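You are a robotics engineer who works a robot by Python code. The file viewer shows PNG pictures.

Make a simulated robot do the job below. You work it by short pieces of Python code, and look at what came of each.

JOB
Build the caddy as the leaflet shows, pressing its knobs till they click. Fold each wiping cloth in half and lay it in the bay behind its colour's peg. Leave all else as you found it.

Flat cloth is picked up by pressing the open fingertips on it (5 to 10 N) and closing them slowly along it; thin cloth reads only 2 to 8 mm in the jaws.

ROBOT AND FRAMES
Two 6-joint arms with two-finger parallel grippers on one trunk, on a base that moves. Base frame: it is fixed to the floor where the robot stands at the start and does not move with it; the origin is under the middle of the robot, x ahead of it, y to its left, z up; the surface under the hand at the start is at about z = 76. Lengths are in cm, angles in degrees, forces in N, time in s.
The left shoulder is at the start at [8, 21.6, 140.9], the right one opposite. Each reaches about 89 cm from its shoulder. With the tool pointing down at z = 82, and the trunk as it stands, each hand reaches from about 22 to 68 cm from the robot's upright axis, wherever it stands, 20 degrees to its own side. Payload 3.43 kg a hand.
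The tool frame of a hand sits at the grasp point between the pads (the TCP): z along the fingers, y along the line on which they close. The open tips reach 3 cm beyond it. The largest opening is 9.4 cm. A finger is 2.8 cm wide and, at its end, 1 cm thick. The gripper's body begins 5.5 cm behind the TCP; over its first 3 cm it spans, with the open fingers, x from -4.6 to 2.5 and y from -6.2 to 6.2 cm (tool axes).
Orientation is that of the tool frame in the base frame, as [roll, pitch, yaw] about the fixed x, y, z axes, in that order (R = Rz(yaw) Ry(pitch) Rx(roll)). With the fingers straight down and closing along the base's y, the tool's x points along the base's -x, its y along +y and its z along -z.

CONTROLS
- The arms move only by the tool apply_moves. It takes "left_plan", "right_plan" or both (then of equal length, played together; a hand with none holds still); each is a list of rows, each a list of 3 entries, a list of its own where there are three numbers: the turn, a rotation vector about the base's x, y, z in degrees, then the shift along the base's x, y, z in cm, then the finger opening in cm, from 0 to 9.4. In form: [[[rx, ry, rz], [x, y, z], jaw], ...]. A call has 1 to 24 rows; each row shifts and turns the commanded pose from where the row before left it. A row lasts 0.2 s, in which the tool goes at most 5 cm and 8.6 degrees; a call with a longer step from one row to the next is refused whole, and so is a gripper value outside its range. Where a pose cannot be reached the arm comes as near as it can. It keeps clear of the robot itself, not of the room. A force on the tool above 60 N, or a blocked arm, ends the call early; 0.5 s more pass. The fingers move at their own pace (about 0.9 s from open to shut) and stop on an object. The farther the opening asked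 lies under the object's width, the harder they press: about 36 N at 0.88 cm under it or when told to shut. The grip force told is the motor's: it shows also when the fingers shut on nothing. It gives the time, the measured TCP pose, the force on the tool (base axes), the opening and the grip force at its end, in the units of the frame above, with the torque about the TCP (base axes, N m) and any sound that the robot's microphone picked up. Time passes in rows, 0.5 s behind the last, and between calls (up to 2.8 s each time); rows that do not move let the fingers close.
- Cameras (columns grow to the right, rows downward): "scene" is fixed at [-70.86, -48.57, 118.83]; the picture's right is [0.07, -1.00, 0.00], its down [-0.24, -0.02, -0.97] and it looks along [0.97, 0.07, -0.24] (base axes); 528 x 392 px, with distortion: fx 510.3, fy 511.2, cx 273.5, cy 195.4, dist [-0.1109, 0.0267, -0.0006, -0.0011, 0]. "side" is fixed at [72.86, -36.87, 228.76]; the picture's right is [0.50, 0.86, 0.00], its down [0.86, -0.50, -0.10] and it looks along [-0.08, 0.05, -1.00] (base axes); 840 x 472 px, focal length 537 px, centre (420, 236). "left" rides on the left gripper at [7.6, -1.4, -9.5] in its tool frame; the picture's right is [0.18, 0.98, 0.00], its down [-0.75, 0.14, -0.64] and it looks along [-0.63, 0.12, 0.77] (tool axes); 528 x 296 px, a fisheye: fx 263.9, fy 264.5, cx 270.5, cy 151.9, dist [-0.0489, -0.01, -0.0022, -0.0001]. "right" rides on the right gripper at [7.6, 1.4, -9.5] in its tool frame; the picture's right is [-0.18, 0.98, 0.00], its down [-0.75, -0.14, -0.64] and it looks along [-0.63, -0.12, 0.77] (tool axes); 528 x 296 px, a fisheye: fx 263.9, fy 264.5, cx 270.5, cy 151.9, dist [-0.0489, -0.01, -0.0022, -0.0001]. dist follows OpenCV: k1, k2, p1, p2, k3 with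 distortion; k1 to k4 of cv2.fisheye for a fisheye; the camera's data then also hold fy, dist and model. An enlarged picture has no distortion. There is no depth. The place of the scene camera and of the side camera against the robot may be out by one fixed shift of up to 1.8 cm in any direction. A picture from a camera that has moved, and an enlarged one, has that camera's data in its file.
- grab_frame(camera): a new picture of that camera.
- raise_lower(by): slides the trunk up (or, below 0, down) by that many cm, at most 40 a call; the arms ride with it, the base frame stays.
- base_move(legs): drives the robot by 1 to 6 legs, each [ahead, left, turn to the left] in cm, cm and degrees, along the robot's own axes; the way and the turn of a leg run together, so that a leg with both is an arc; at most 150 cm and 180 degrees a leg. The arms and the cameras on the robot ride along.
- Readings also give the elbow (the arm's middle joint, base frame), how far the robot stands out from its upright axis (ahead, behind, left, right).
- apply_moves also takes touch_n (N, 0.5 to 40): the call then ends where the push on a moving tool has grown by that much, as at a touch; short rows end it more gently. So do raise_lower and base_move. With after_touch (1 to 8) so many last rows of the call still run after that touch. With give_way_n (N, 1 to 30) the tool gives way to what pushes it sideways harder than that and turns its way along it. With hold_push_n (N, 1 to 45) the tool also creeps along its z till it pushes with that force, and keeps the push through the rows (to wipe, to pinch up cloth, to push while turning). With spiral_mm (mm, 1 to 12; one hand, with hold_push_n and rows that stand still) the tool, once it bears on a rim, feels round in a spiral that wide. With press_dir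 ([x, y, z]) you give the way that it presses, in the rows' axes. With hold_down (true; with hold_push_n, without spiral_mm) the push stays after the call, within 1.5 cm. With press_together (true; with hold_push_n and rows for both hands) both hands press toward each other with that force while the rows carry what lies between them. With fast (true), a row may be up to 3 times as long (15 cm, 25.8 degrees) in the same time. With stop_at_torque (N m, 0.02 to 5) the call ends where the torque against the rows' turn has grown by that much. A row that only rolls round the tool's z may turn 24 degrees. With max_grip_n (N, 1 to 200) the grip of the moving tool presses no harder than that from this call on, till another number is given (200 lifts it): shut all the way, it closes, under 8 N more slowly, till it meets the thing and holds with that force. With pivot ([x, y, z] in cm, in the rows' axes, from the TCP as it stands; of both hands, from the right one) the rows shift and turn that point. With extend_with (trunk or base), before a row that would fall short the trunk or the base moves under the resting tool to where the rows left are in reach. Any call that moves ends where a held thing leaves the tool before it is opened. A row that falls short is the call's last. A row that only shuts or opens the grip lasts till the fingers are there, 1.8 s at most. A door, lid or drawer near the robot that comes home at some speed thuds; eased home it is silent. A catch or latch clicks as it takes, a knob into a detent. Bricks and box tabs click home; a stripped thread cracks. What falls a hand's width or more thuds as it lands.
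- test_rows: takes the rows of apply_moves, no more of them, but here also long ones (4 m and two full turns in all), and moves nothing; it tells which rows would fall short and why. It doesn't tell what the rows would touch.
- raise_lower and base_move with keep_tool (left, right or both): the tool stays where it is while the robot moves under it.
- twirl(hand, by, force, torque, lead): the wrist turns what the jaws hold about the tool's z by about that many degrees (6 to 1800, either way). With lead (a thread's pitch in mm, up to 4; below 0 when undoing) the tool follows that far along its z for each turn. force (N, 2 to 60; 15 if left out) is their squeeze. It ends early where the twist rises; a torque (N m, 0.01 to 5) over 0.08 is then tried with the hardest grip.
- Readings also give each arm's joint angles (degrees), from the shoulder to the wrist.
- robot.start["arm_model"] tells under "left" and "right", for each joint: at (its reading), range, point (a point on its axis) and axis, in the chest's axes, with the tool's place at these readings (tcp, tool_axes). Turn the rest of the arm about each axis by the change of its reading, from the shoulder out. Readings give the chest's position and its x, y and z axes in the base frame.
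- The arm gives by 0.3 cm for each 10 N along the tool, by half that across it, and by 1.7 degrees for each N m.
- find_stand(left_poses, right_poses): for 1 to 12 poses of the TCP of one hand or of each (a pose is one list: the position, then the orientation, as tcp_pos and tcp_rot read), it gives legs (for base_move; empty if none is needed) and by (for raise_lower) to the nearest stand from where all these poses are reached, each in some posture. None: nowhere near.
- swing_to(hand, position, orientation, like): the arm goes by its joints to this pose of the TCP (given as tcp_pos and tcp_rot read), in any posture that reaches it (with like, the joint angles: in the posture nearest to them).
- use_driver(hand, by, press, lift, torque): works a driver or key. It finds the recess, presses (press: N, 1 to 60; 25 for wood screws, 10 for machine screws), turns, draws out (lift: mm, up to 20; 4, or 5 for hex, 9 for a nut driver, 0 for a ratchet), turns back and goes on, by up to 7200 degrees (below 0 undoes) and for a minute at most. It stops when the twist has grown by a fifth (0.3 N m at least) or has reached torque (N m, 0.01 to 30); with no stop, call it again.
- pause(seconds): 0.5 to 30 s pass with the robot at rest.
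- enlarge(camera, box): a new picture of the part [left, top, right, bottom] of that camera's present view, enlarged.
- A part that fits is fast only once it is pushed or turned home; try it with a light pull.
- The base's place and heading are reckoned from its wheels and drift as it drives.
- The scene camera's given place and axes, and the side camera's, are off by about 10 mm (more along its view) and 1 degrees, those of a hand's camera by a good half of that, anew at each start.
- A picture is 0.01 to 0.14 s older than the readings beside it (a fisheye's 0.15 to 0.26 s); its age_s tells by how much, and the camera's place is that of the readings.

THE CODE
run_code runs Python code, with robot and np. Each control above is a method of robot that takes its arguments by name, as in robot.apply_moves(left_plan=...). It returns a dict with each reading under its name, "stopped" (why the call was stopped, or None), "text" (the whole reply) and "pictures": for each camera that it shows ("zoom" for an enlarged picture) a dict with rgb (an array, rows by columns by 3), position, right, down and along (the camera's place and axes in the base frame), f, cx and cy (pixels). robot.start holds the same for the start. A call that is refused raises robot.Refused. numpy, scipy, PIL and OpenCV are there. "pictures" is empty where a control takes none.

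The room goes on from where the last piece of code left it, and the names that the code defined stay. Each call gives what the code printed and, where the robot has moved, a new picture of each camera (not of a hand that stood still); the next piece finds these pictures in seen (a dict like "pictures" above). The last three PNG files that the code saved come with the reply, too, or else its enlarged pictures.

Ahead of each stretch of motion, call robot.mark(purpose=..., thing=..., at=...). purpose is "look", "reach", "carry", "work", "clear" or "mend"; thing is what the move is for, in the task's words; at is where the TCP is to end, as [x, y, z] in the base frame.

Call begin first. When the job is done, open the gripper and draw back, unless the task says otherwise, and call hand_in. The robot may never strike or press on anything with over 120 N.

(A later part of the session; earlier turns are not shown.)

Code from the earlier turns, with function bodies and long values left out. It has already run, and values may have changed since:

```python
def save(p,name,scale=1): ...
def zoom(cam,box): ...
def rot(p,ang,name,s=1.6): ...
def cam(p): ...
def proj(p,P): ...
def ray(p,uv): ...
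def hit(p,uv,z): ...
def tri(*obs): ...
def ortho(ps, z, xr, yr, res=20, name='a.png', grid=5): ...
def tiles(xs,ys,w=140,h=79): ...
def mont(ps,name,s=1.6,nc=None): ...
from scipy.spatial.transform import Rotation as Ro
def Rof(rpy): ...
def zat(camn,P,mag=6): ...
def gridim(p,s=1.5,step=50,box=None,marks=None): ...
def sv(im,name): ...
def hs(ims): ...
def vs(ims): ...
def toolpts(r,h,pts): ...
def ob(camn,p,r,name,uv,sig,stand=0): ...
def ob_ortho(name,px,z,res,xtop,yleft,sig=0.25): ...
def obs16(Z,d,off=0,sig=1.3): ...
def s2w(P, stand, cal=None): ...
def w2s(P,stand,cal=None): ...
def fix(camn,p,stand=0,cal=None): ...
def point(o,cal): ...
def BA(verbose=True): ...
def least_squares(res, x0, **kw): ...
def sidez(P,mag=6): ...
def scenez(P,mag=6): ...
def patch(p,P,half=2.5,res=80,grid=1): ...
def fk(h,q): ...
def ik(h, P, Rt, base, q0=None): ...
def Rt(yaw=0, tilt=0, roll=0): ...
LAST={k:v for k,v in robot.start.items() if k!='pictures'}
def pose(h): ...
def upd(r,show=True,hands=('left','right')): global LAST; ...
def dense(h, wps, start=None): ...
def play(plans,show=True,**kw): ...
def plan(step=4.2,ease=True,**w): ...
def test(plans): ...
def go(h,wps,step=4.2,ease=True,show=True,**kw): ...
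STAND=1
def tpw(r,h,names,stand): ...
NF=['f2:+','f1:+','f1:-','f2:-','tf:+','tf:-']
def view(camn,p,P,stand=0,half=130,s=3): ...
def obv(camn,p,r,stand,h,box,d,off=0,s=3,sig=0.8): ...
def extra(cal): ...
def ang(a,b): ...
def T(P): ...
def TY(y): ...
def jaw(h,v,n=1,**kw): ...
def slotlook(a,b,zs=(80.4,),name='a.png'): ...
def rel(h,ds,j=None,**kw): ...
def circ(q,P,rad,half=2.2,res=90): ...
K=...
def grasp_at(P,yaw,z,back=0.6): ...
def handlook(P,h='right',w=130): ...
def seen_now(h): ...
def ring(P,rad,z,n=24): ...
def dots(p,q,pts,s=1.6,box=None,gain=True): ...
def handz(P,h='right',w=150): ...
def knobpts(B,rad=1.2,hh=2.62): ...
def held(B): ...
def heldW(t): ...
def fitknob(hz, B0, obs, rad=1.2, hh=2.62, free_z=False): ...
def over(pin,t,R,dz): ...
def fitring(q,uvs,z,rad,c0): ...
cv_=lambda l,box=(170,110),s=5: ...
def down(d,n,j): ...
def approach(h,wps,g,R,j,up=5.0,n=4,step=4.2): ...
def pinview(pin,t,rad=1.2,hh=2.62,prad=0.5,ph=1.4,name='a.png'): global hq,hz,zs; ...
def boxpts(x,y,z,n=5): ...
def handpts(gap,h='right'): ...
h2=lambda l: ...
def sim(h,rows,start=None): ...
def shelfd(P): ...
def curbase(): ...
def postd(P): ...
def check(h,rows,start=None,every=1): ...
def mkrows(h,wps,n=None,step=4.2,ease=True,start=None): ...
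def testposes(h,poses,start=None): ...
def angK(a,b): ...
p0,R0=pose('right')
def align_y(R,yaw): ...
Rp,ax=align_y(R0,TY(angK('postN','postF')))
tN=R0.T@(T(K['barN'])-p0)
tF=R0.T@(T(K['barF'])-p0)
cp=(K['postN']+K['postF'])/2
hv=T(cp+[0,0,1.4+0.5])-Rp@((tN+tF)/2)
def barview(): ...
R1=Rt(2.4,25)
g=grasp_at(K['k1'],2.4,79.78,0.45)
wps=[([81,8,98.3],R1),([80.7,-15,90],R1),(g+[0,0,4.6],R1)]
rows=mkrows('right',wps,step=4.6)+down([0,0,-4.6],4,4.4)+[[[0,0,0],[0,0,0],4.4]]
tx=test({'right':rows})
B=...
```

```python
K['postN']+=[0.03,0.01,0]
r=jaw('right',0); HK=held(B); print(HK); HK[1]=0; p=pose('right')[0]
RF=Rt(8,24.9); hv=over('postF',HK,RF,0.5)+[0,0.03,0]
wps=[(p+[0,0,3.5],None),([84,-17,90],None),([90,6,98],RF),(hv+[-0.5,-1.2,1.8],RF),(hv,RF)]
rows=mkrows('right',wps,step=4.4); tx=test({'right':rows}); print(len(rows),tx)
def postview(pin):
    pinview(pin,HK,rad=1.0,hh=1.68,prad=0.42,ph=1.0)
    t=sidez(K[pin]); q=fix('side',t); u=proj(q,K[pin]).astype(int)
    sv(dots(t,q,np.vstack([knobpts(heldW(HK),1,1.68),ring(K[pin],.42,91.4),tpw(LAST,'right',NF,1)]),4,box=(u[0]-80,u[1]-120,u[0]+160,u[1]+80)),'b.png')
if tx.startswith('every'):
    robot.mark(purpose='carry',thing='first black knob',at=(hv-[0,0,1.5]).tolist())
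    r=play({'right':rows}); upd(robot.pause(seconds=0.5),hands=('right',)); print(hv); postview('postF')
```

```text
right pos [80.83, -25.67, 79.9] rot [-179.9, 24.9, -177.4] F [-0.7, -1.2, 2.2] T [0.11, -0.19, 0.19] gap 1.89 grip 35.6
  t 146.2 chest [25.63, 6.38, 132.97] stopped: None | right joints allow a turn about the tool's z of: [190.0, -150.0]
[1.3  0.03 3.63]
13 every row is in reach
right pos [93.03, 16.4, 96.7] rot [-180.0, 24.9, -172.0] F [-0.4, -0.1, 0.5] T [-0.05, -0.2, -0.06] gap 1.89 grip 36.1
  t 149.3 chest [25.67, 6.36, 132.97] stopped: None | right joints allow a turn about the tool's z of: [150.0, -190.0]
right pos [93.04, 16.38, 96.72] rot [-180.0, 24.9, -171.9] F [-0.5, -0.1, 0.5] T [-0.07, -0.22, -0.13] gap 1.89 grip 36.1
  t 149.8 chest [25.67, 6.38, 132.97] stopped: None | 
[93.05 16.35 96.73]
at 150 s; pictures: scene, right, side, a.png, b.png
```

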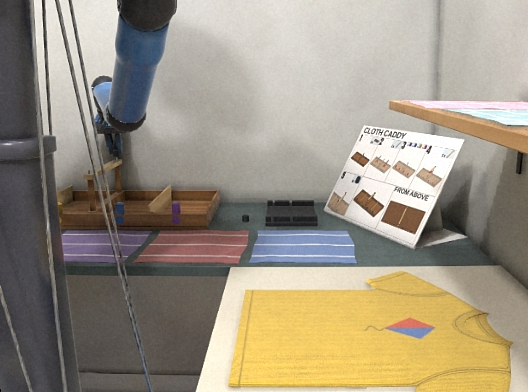

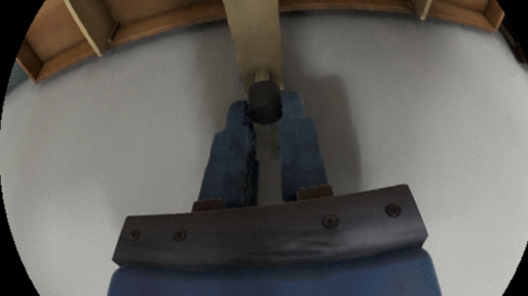

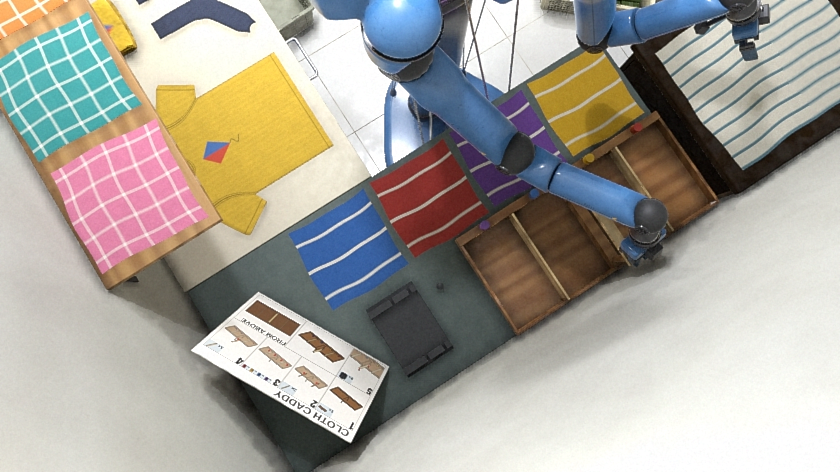

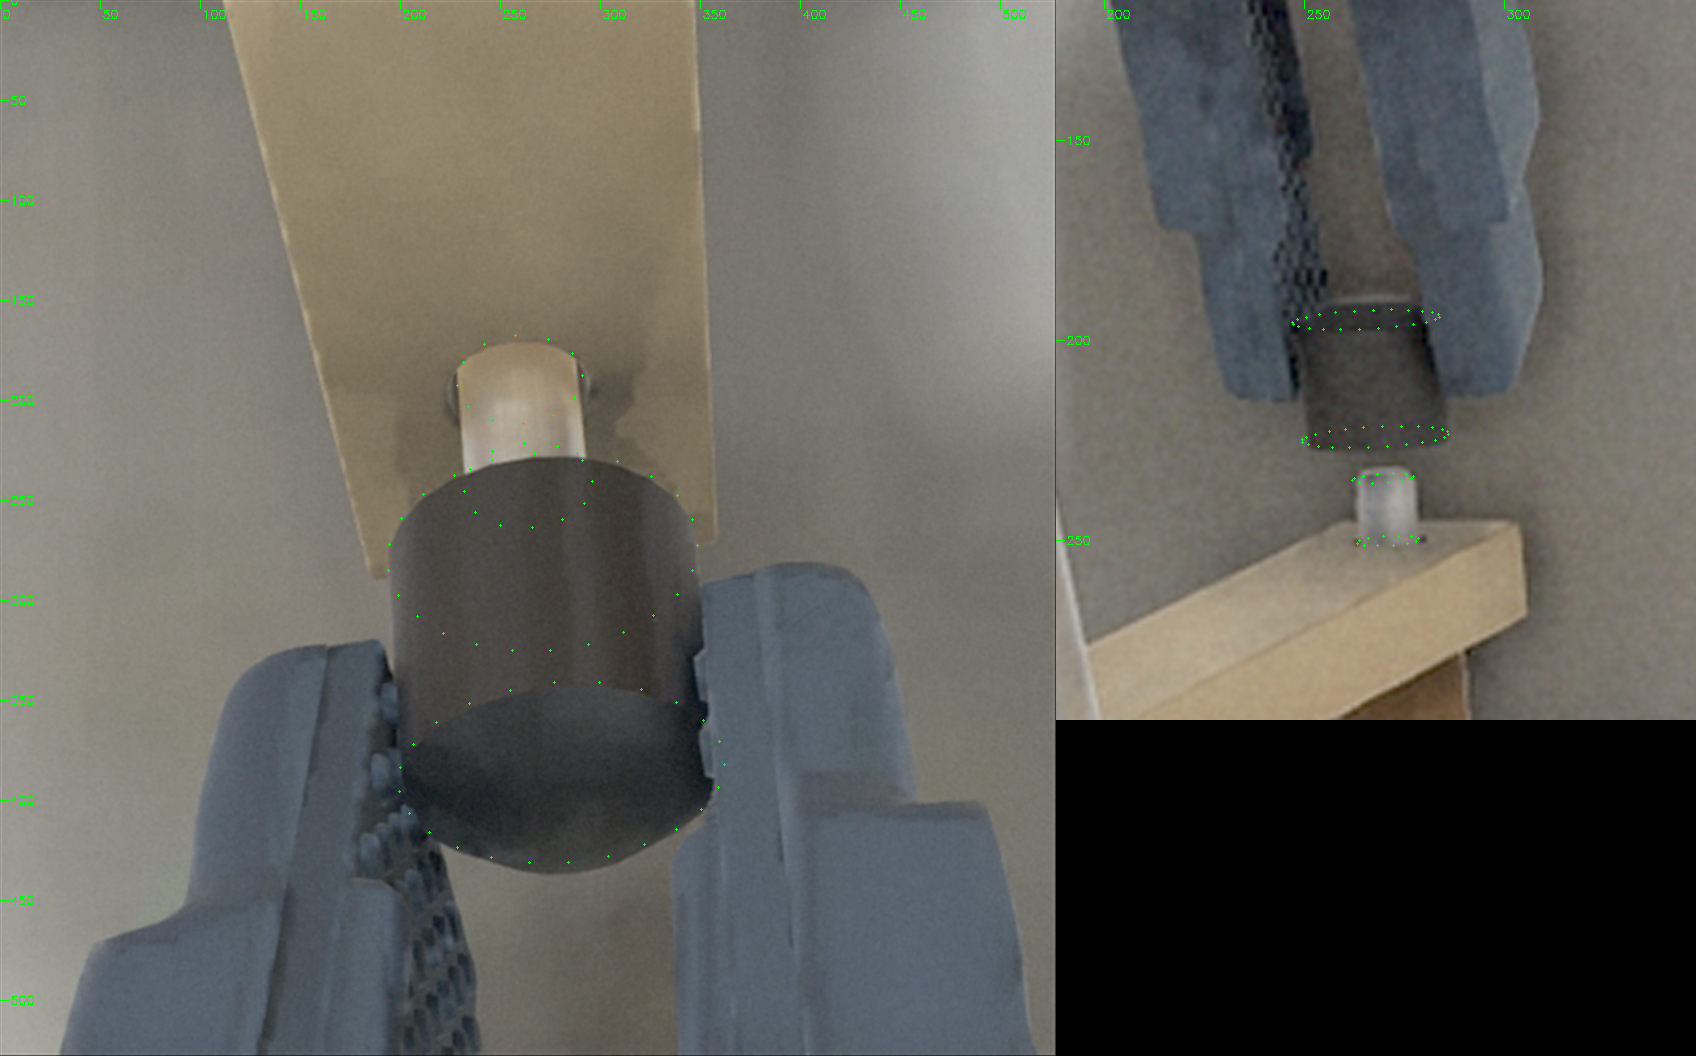

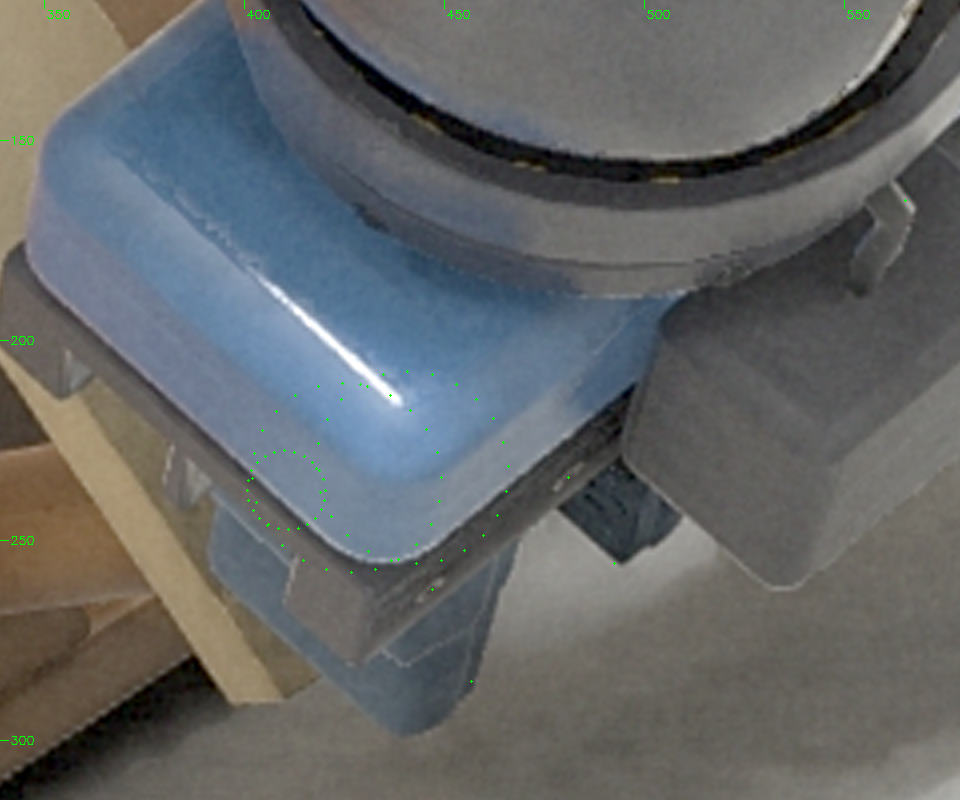

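```python
robot.mark(purpose='work',thing='first black knob',at=[93.04,16.3,95.2])
r=rel('right',[[0,-0.08,-0.25]]+[[0,0,-0.25]]*7,touch_n=8); postview('postF')
```

```text
right pos [93.03, 16.34, 95.43] rot [179.9, 25.2, -172.0] F [2.0, 1.5, 2.9] T [-0.14, 0.2, 0.04] gap 1.89 grip 35.8
  t 151.9 chest [25.66, 6.39, 132.96] stopped: stopped in row 8 (right hand): the force on the tool changed by as much as was asked; the commanded pose now lies on the row's line, as far along as the tool got | right joints allow a turn about the tool's z of: [150.0, -190.0] / stopped in row 8 (right hand): the force on the tool changed by as much as was asked; the commanded pose now lies on the row's line, as far along as the tool got
at 152 s; pictures: scene, right, side, a.png, b.png
```

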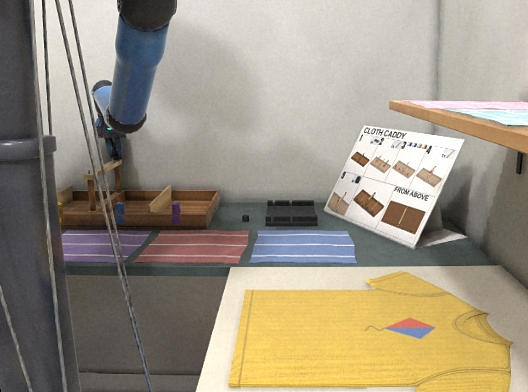

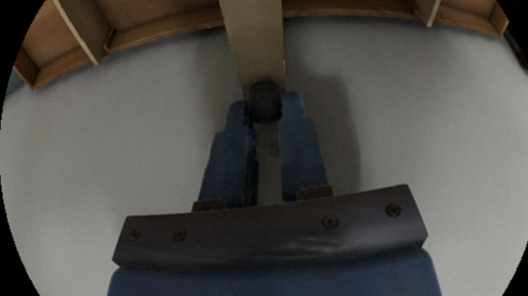

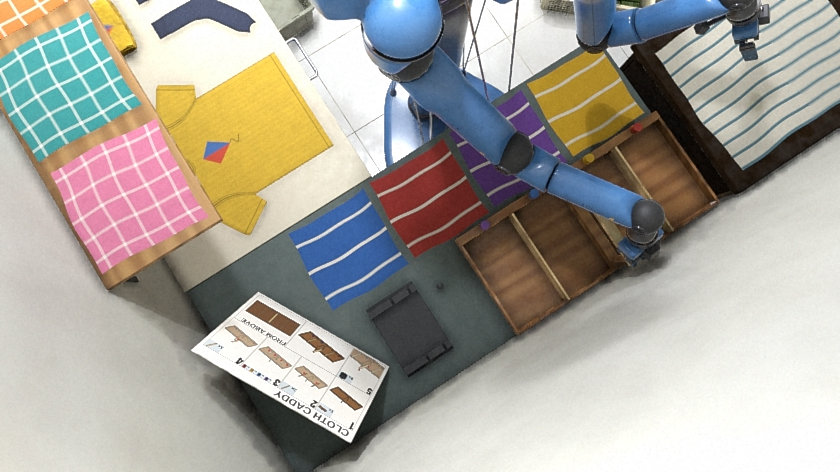

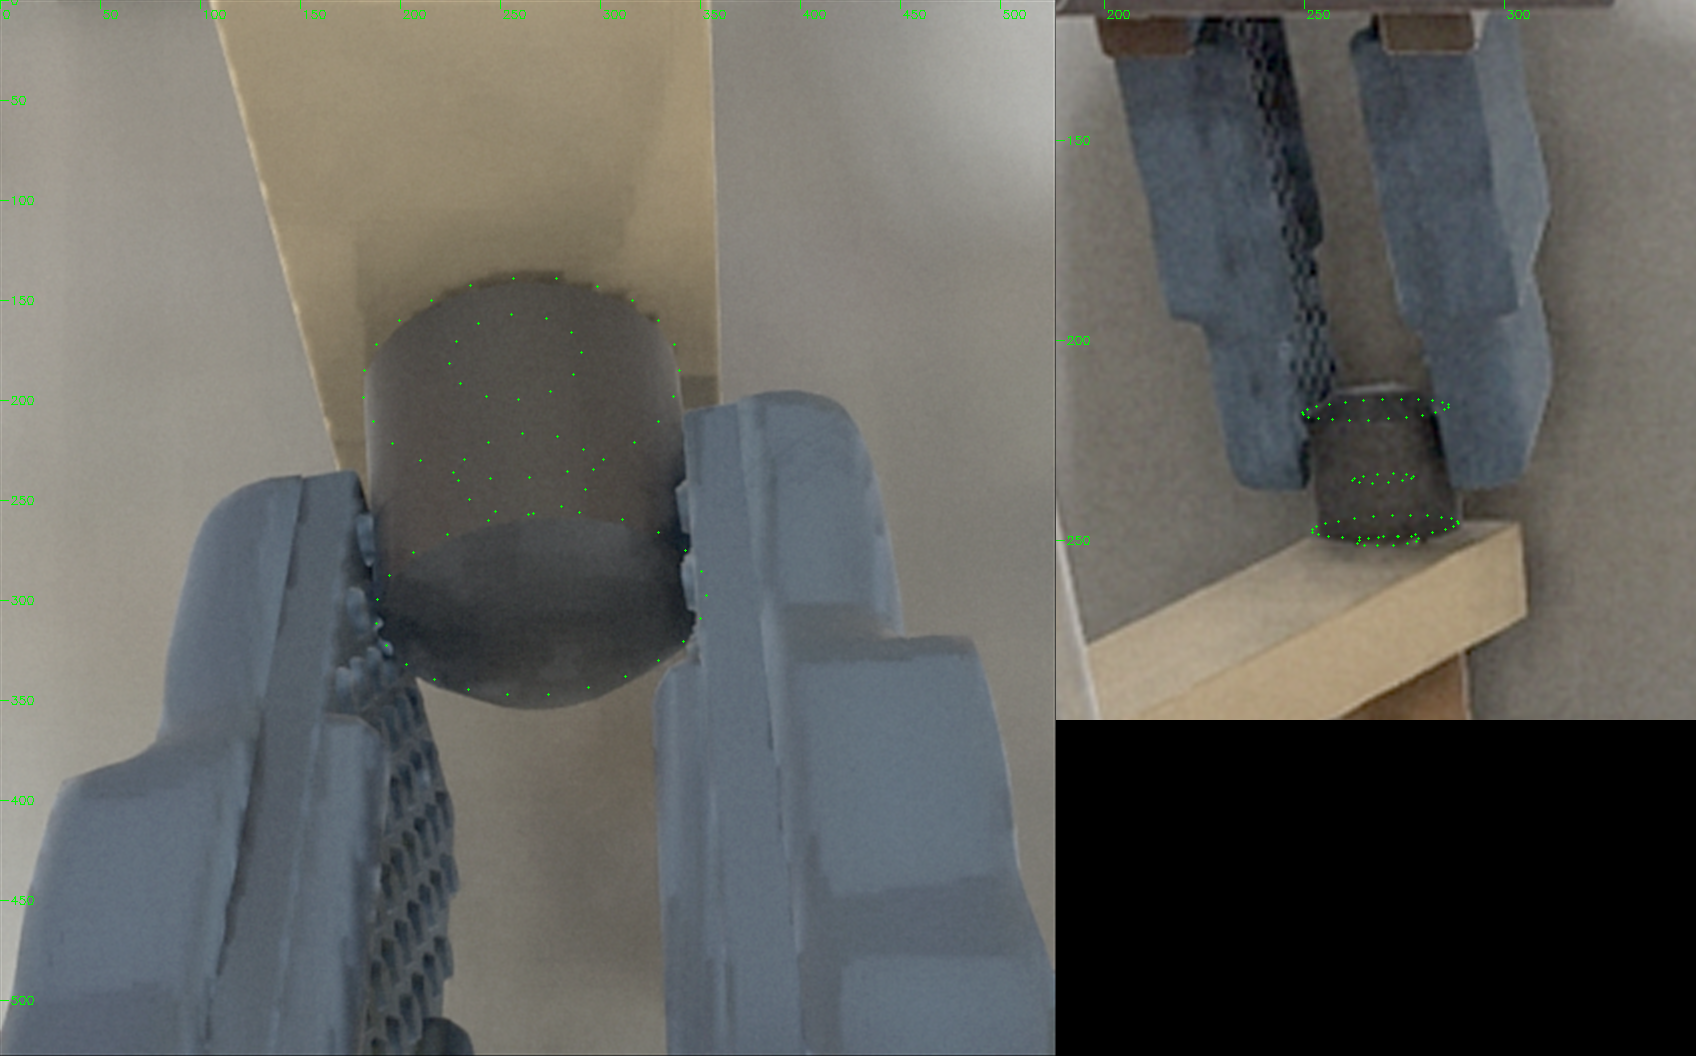

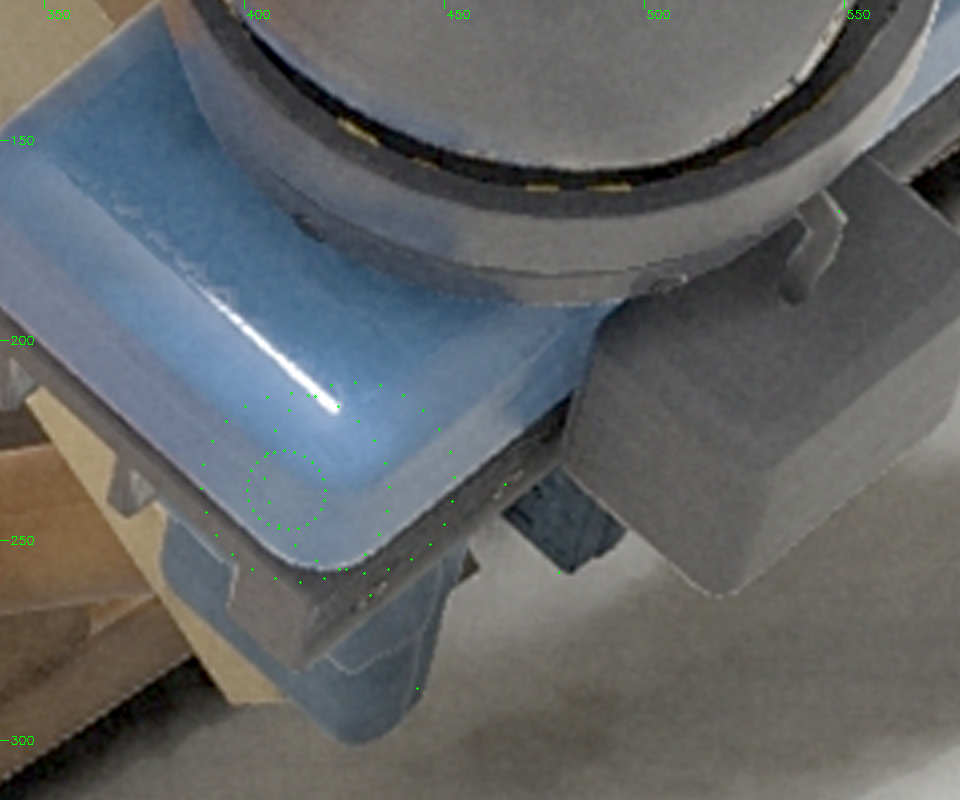

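```python
r=rel('right',[[0,0,0]]*6,hold_push_n=30,press_dir=[0.05,0,-1])
print([l for l in r['text'].split('\n') if not l.startswith('left')]); postview('postF')
```

```text
right pos [92.97, 16.32, 95.25] rot [179.7, 26.4, -172.1] F [-0.2, -1.6, 29.2] T [-0.21, 0.11, -0.08] gap 1.89 grip 36.4
  t 153.4 chest [25.2, 6.28, 132.98] stopped: None | right joints allow a turn about the tool's z of: [150.0, -190.0] / heard: snap
['clock: 153.4', 'right_tcp_pos: [92.97, 16.32, 95.25]', 'right_tcp_rot: [179.7, 26.4, -172.1]', 'right_ft_force: [-0.2, -1.6, 29.2]', 'right_mean force: [0.19, -0.51, 21.18]', 'right_torque: [-0.21, 0.11, -0.08]', 'right_finger_gap: 1.89', 'right_finger_force: 36.4', 'right_joint angles: [-30.6, 42.7, 0.0, 62.2, -9.8, -80.5, 22.4]', 'right_elbow: [57.1, -1.2, 108.9]', "right joints allow a turn about the tool's z of: [150.0, -190.0]", 'trunk travel left (down, up): [-66.1, 17.9]', 'robot x, y, heading: [25.41, 6.01, 0.3]', 'stands out: [70.0, 41.0, 64.0, 35.0]', 'chest position: [25.2, 6.28, 132.98]', 'chest axes: [[1.0, 0.0039, 0.0036], [-0.0039, 1.0, 0.0007], [-0.0036, -0.0007, 1.0]]', 'heard: snap']
at 153 s; pictures: scene, left, side, a.png, b.png
```

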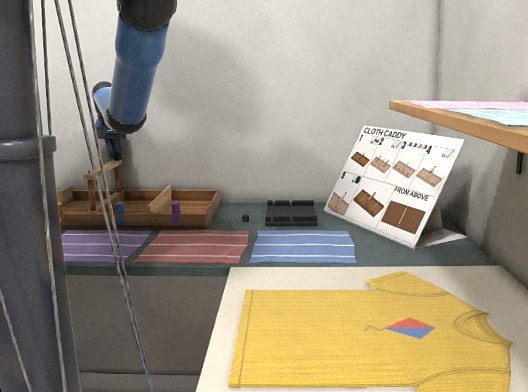

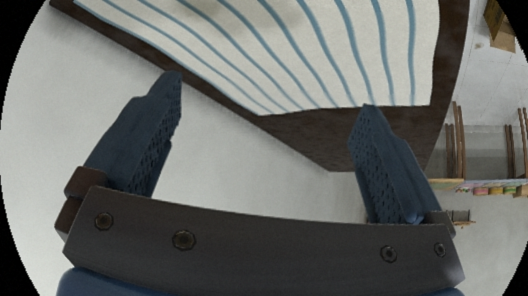

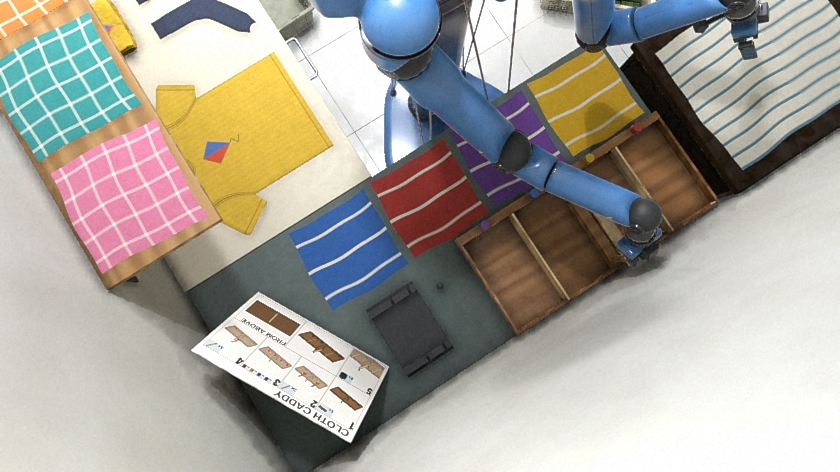

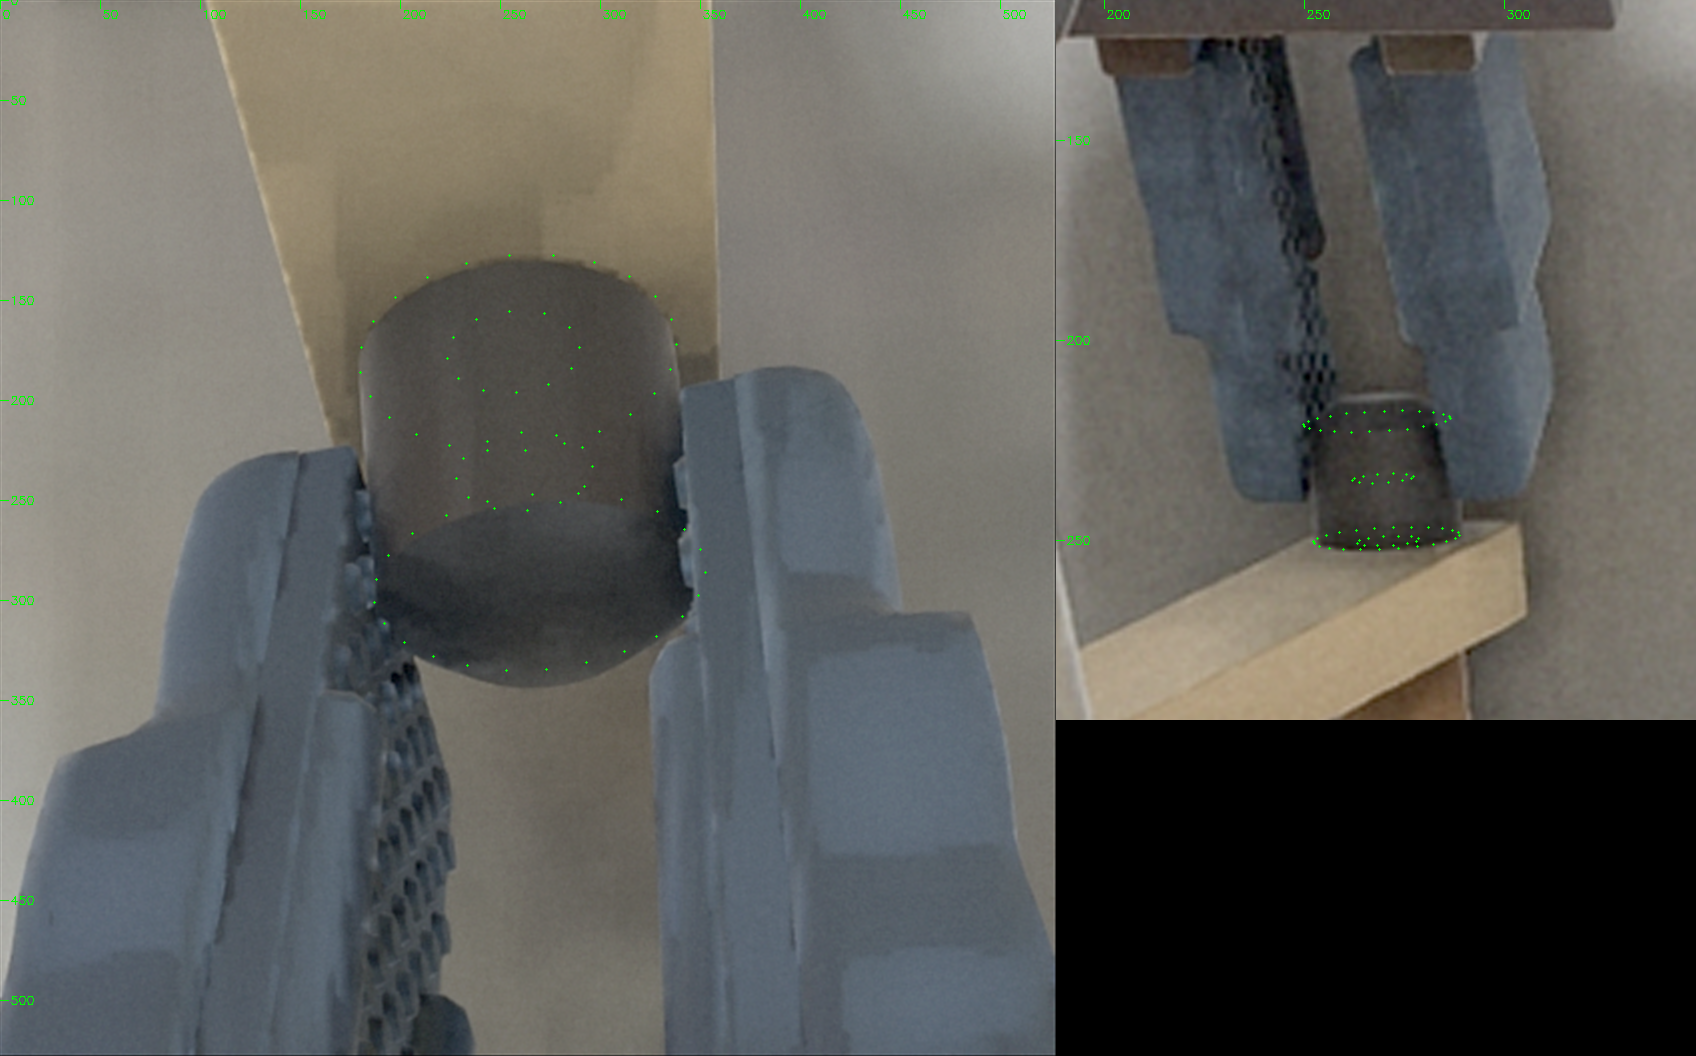

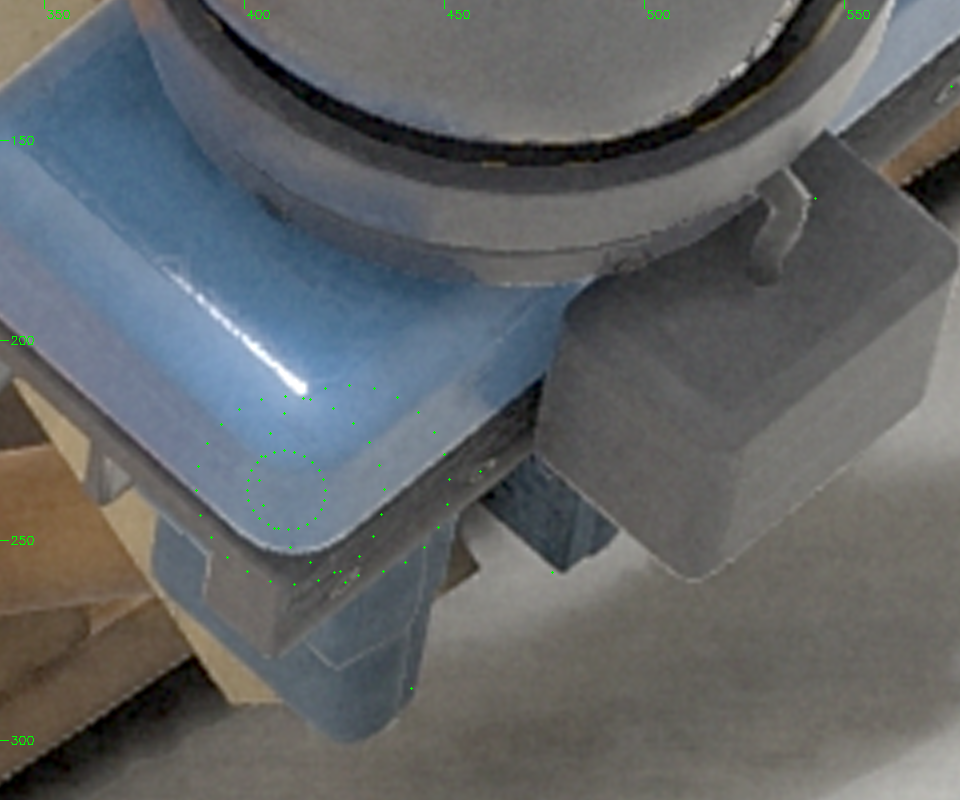

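```python
def lightpull(first,dx=-0.06):
    f0=LAST['right_ft_force'][2]; z0=LAST['right_tcp_pos'][2]
    rel('right',[[dx/2,0,first/2],[dx/2,0,first/2],[0,0,0]],show=False); f1=LAST['right_ft_force'][2]; k=(f0-f1)/first
    d=float(np.clip((f1+3.0)/k,0.05,0.9)); print('k',k,'f1',f1,'d',d)
    rel('right',[[0,0,d],[0,0,0],[0,0,0]]); print('rose',LAST['right_tcp_pos'][2]-z0)
lightpull(1.1)
```

```text
k 14.363636363636362 f1 13.4 d 0.9
right pos [93.03, 16.33, 95.26] rot [179.9, 25.2, -172.1] F [0.5, 2.4, -2.7] T [-0.01, 0.02, 0.01] gap 1.89 grip 35.9
  t 154.8 chest [25.66, 6.44, 132.95] stopped: None | right joints allow a turn about the tool's z of: [150.0, -190.0]
rose 0.010000000000005116
at 155 s; pictures: scene, left, side
```

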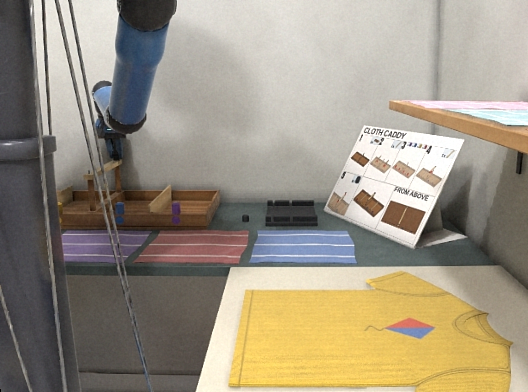

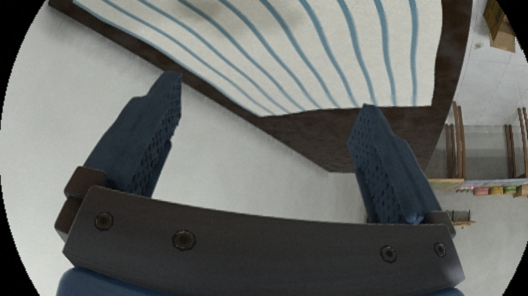

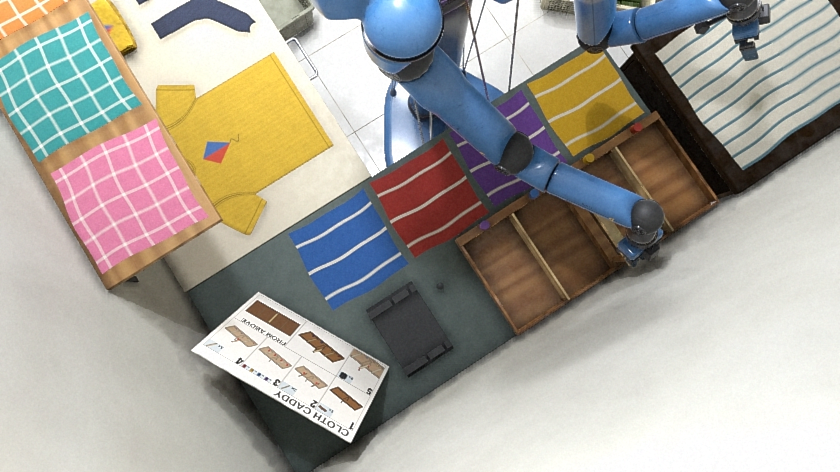

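```python
robot.mark(purpose='clear',thing='first black knob',at=[92,16,99])
r=jaw('right',4.4,show=False); p=pose('right')[0]
R1=Rt(2.4,25); g=grasp_at(K['k2'],2.4,79.78,0.5)
wps=[(p+[-0.8,0,3.6],None),([88,6,98.5],None),([78,-20,89],R1),(g+[0,0,4.6],R1)]
rows=mkrows('right',wps,step=4.6)+down([0,0,-4.6],4,4.4)+[[[0,0,0],[0,0,0],4.4]]; tx=test({'right':rows}); print(len(rows),tx)
print(testposes('right',[([69,15.2,99],Rt(20,25)),([69,15.2,95],Rt(20,25))]))
if tx.startswith('every'):
    robot.mark(purpose='reach',thing='second black knob',at=g.tolist())
    r=play({'right':rows}); print(g)
    B=np.array([K['k2'][0],K['k2'][1],76.06])
    hz=handz(B+[0,0,1.5]); zs=scenez(B+[0,0,3]); sv(hs([dots(hz,fix('right',hz,STAND),knobpts(B,1,1.68),1.6),dots(zs,fix('scene',zs),knobpts(B,1,1.68),2)]),'a.png')
    sv(hs([circ(fix('side',sidez(K[n])),K[n],0.28) for n in ['postN','postF']]),'b.png')
```

```text
18 every row is in reach
every row is in reach
right pos [74.87, -28.92, 80.03] rot [179.7, 25.0, -177.9] F [-0.9, -1.3, 0.3] T [0.1, -0.28, 0.2] gap 4.4 grip 0.1
  t 159.8 chest [25.65, 6.36, 132.97] stopped: None | right joints allow a turn about the tool's z of: [190.0, -140.0]
[ 74.96 -28.92  79.78]
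at 160 s; pictures: scene, right, side, a.png, b.png
```

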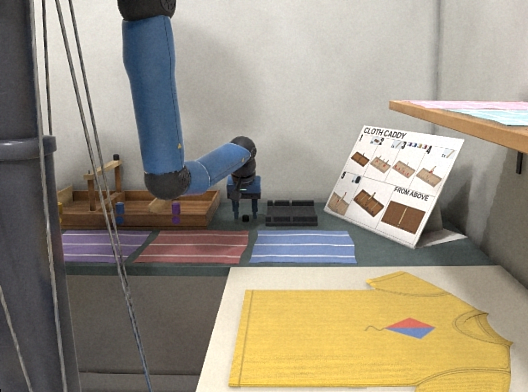

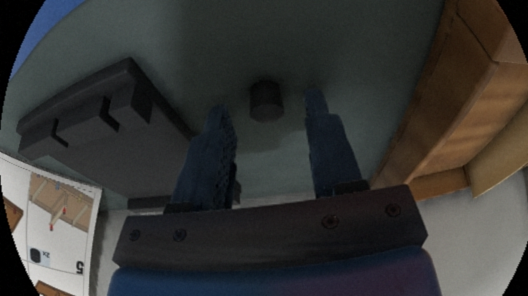

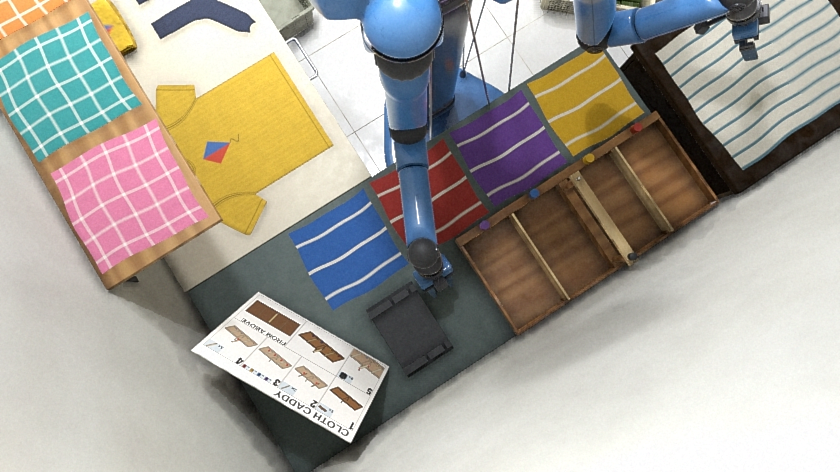

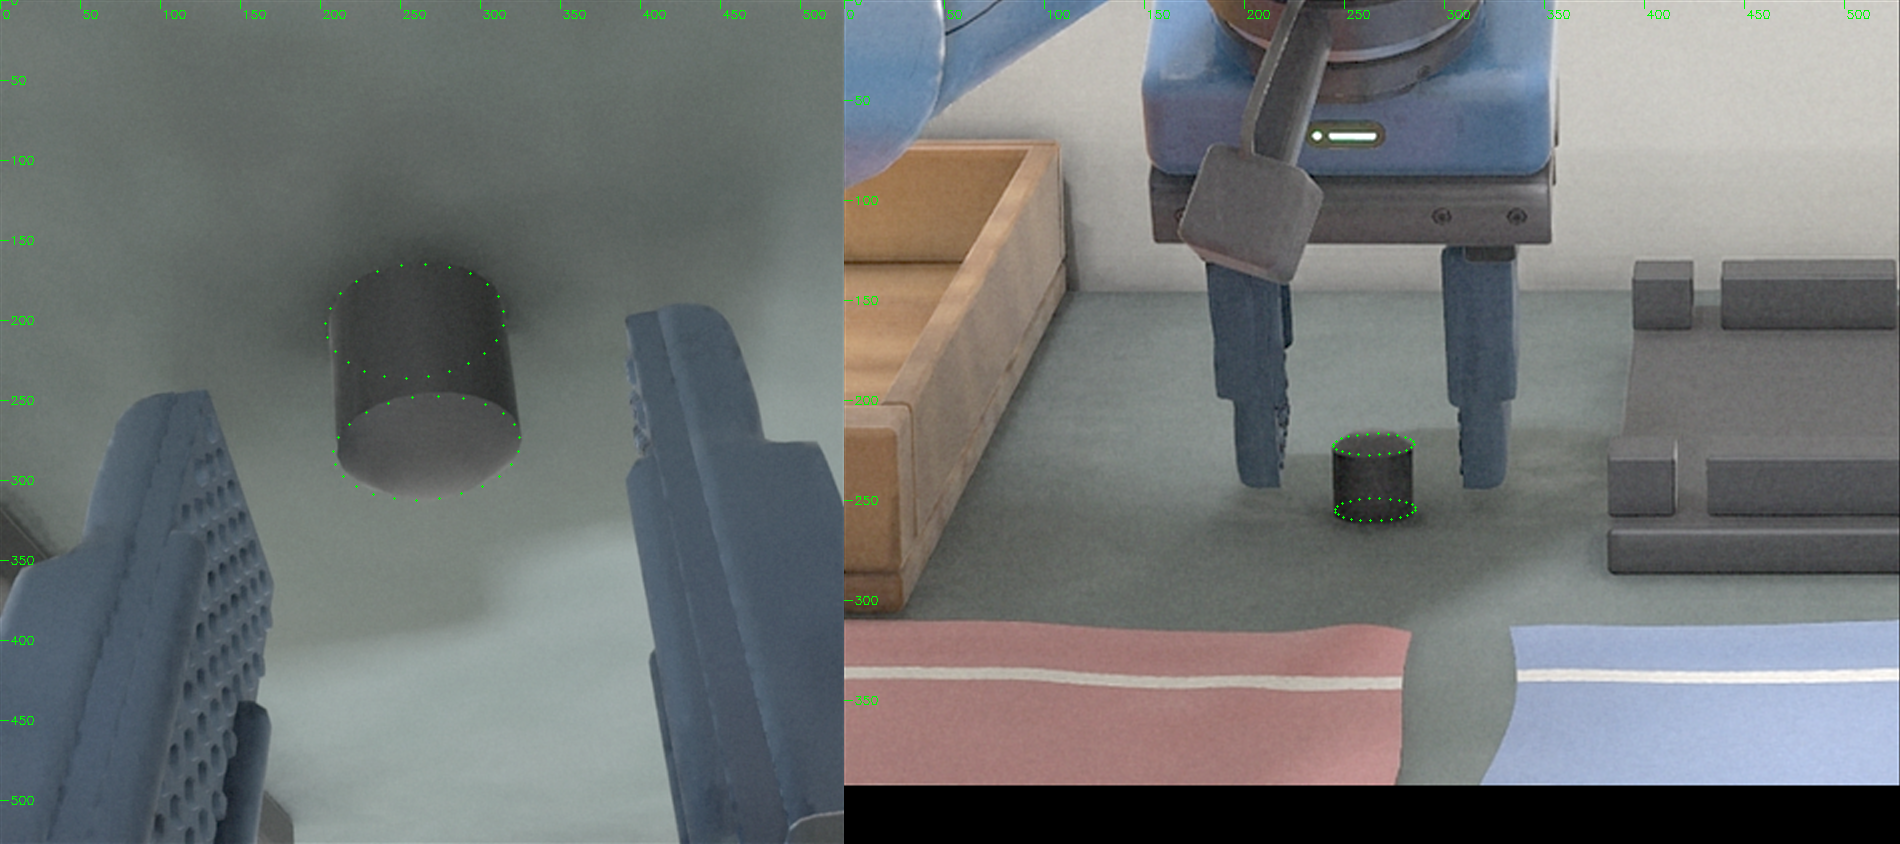

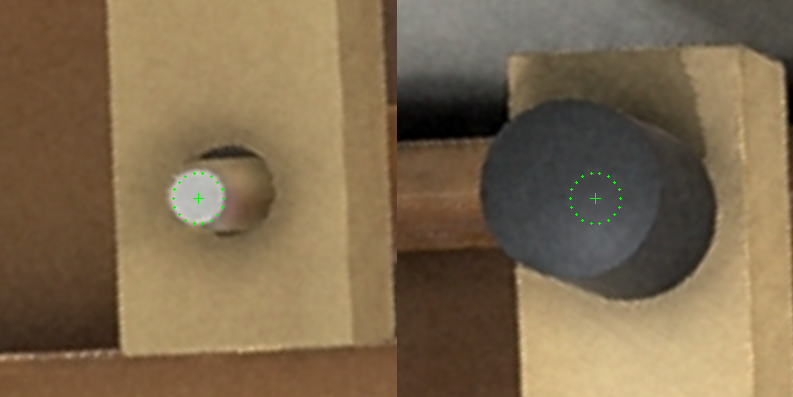

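```python
r=play({'right':[[[0,0,0],[0.06,0,-0.2],4.0],[[0,0,0],[0,0,0],0]]}); HK=held(B); print(HK); HK[1]=0; p=pose('right')[0]
RN=Rt(20,25); hv=over('postN',HK,RN,0.5)
wps=[(p+[0,0,3.5],None),([74,-19,90],None),([70.5,5,98],RN),(hv+[0,-1.2,1.8],RN),(hv,RN)]
rows=mkrows('right',wps,step=4.4); tx=test({'right':rows}); print(len(rows),tx)
if tx.startswith('every'):
    robot.mark(purpose='carry',thing='second black knob',at=(hv-[0,0,1.5]).tolist())
    r=play({'right':rows}); upd(robot.pause(seconds=0.5),hands=('right',)); print(hv); postview('postN')
```

```text
right pos [74.91, -28.91, 79.87] rot [179.7, 24.9, -177.9] F [-0.5, -0.8, 0.9] T [0.12, -0.19, 0.16] gap 1.89 grip 36.5
  t 160.7 chest [25.65, 6.36, 132.97] stopped: None | right joints allow a turn about the tool's z of: [190.0, -140.0]
[ 1.11 -0.03  3.69]
13 every row is in reach
right pos [68.95, 15.17, 96.71] rot [-179.8, 24.9, -159.9] F [1.9, 1.0, 0.3] T [0.09, 0.11, 0.05] gap 1.89 grip 35.8
  t 163.8 chest [25.65, 6.33, 132.97] stopped: None | right joints allow a turn about the tool's z of: [150.0, -190.0]
right pos [68.96, 15.15, 96.71] rot [-179.7, 24.9, -159.9] F [2.0, 1.0, 0.4] T [0.09, 0.11, 0.06] gap 1.89 grip 36.0
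  t 164.3 chest [25.66, 6.37, 132.97] stopped: None | 
[68.89 15.15 96.7 ]
at 164 s; pictures: scene, right, side, a.png, b.png
```

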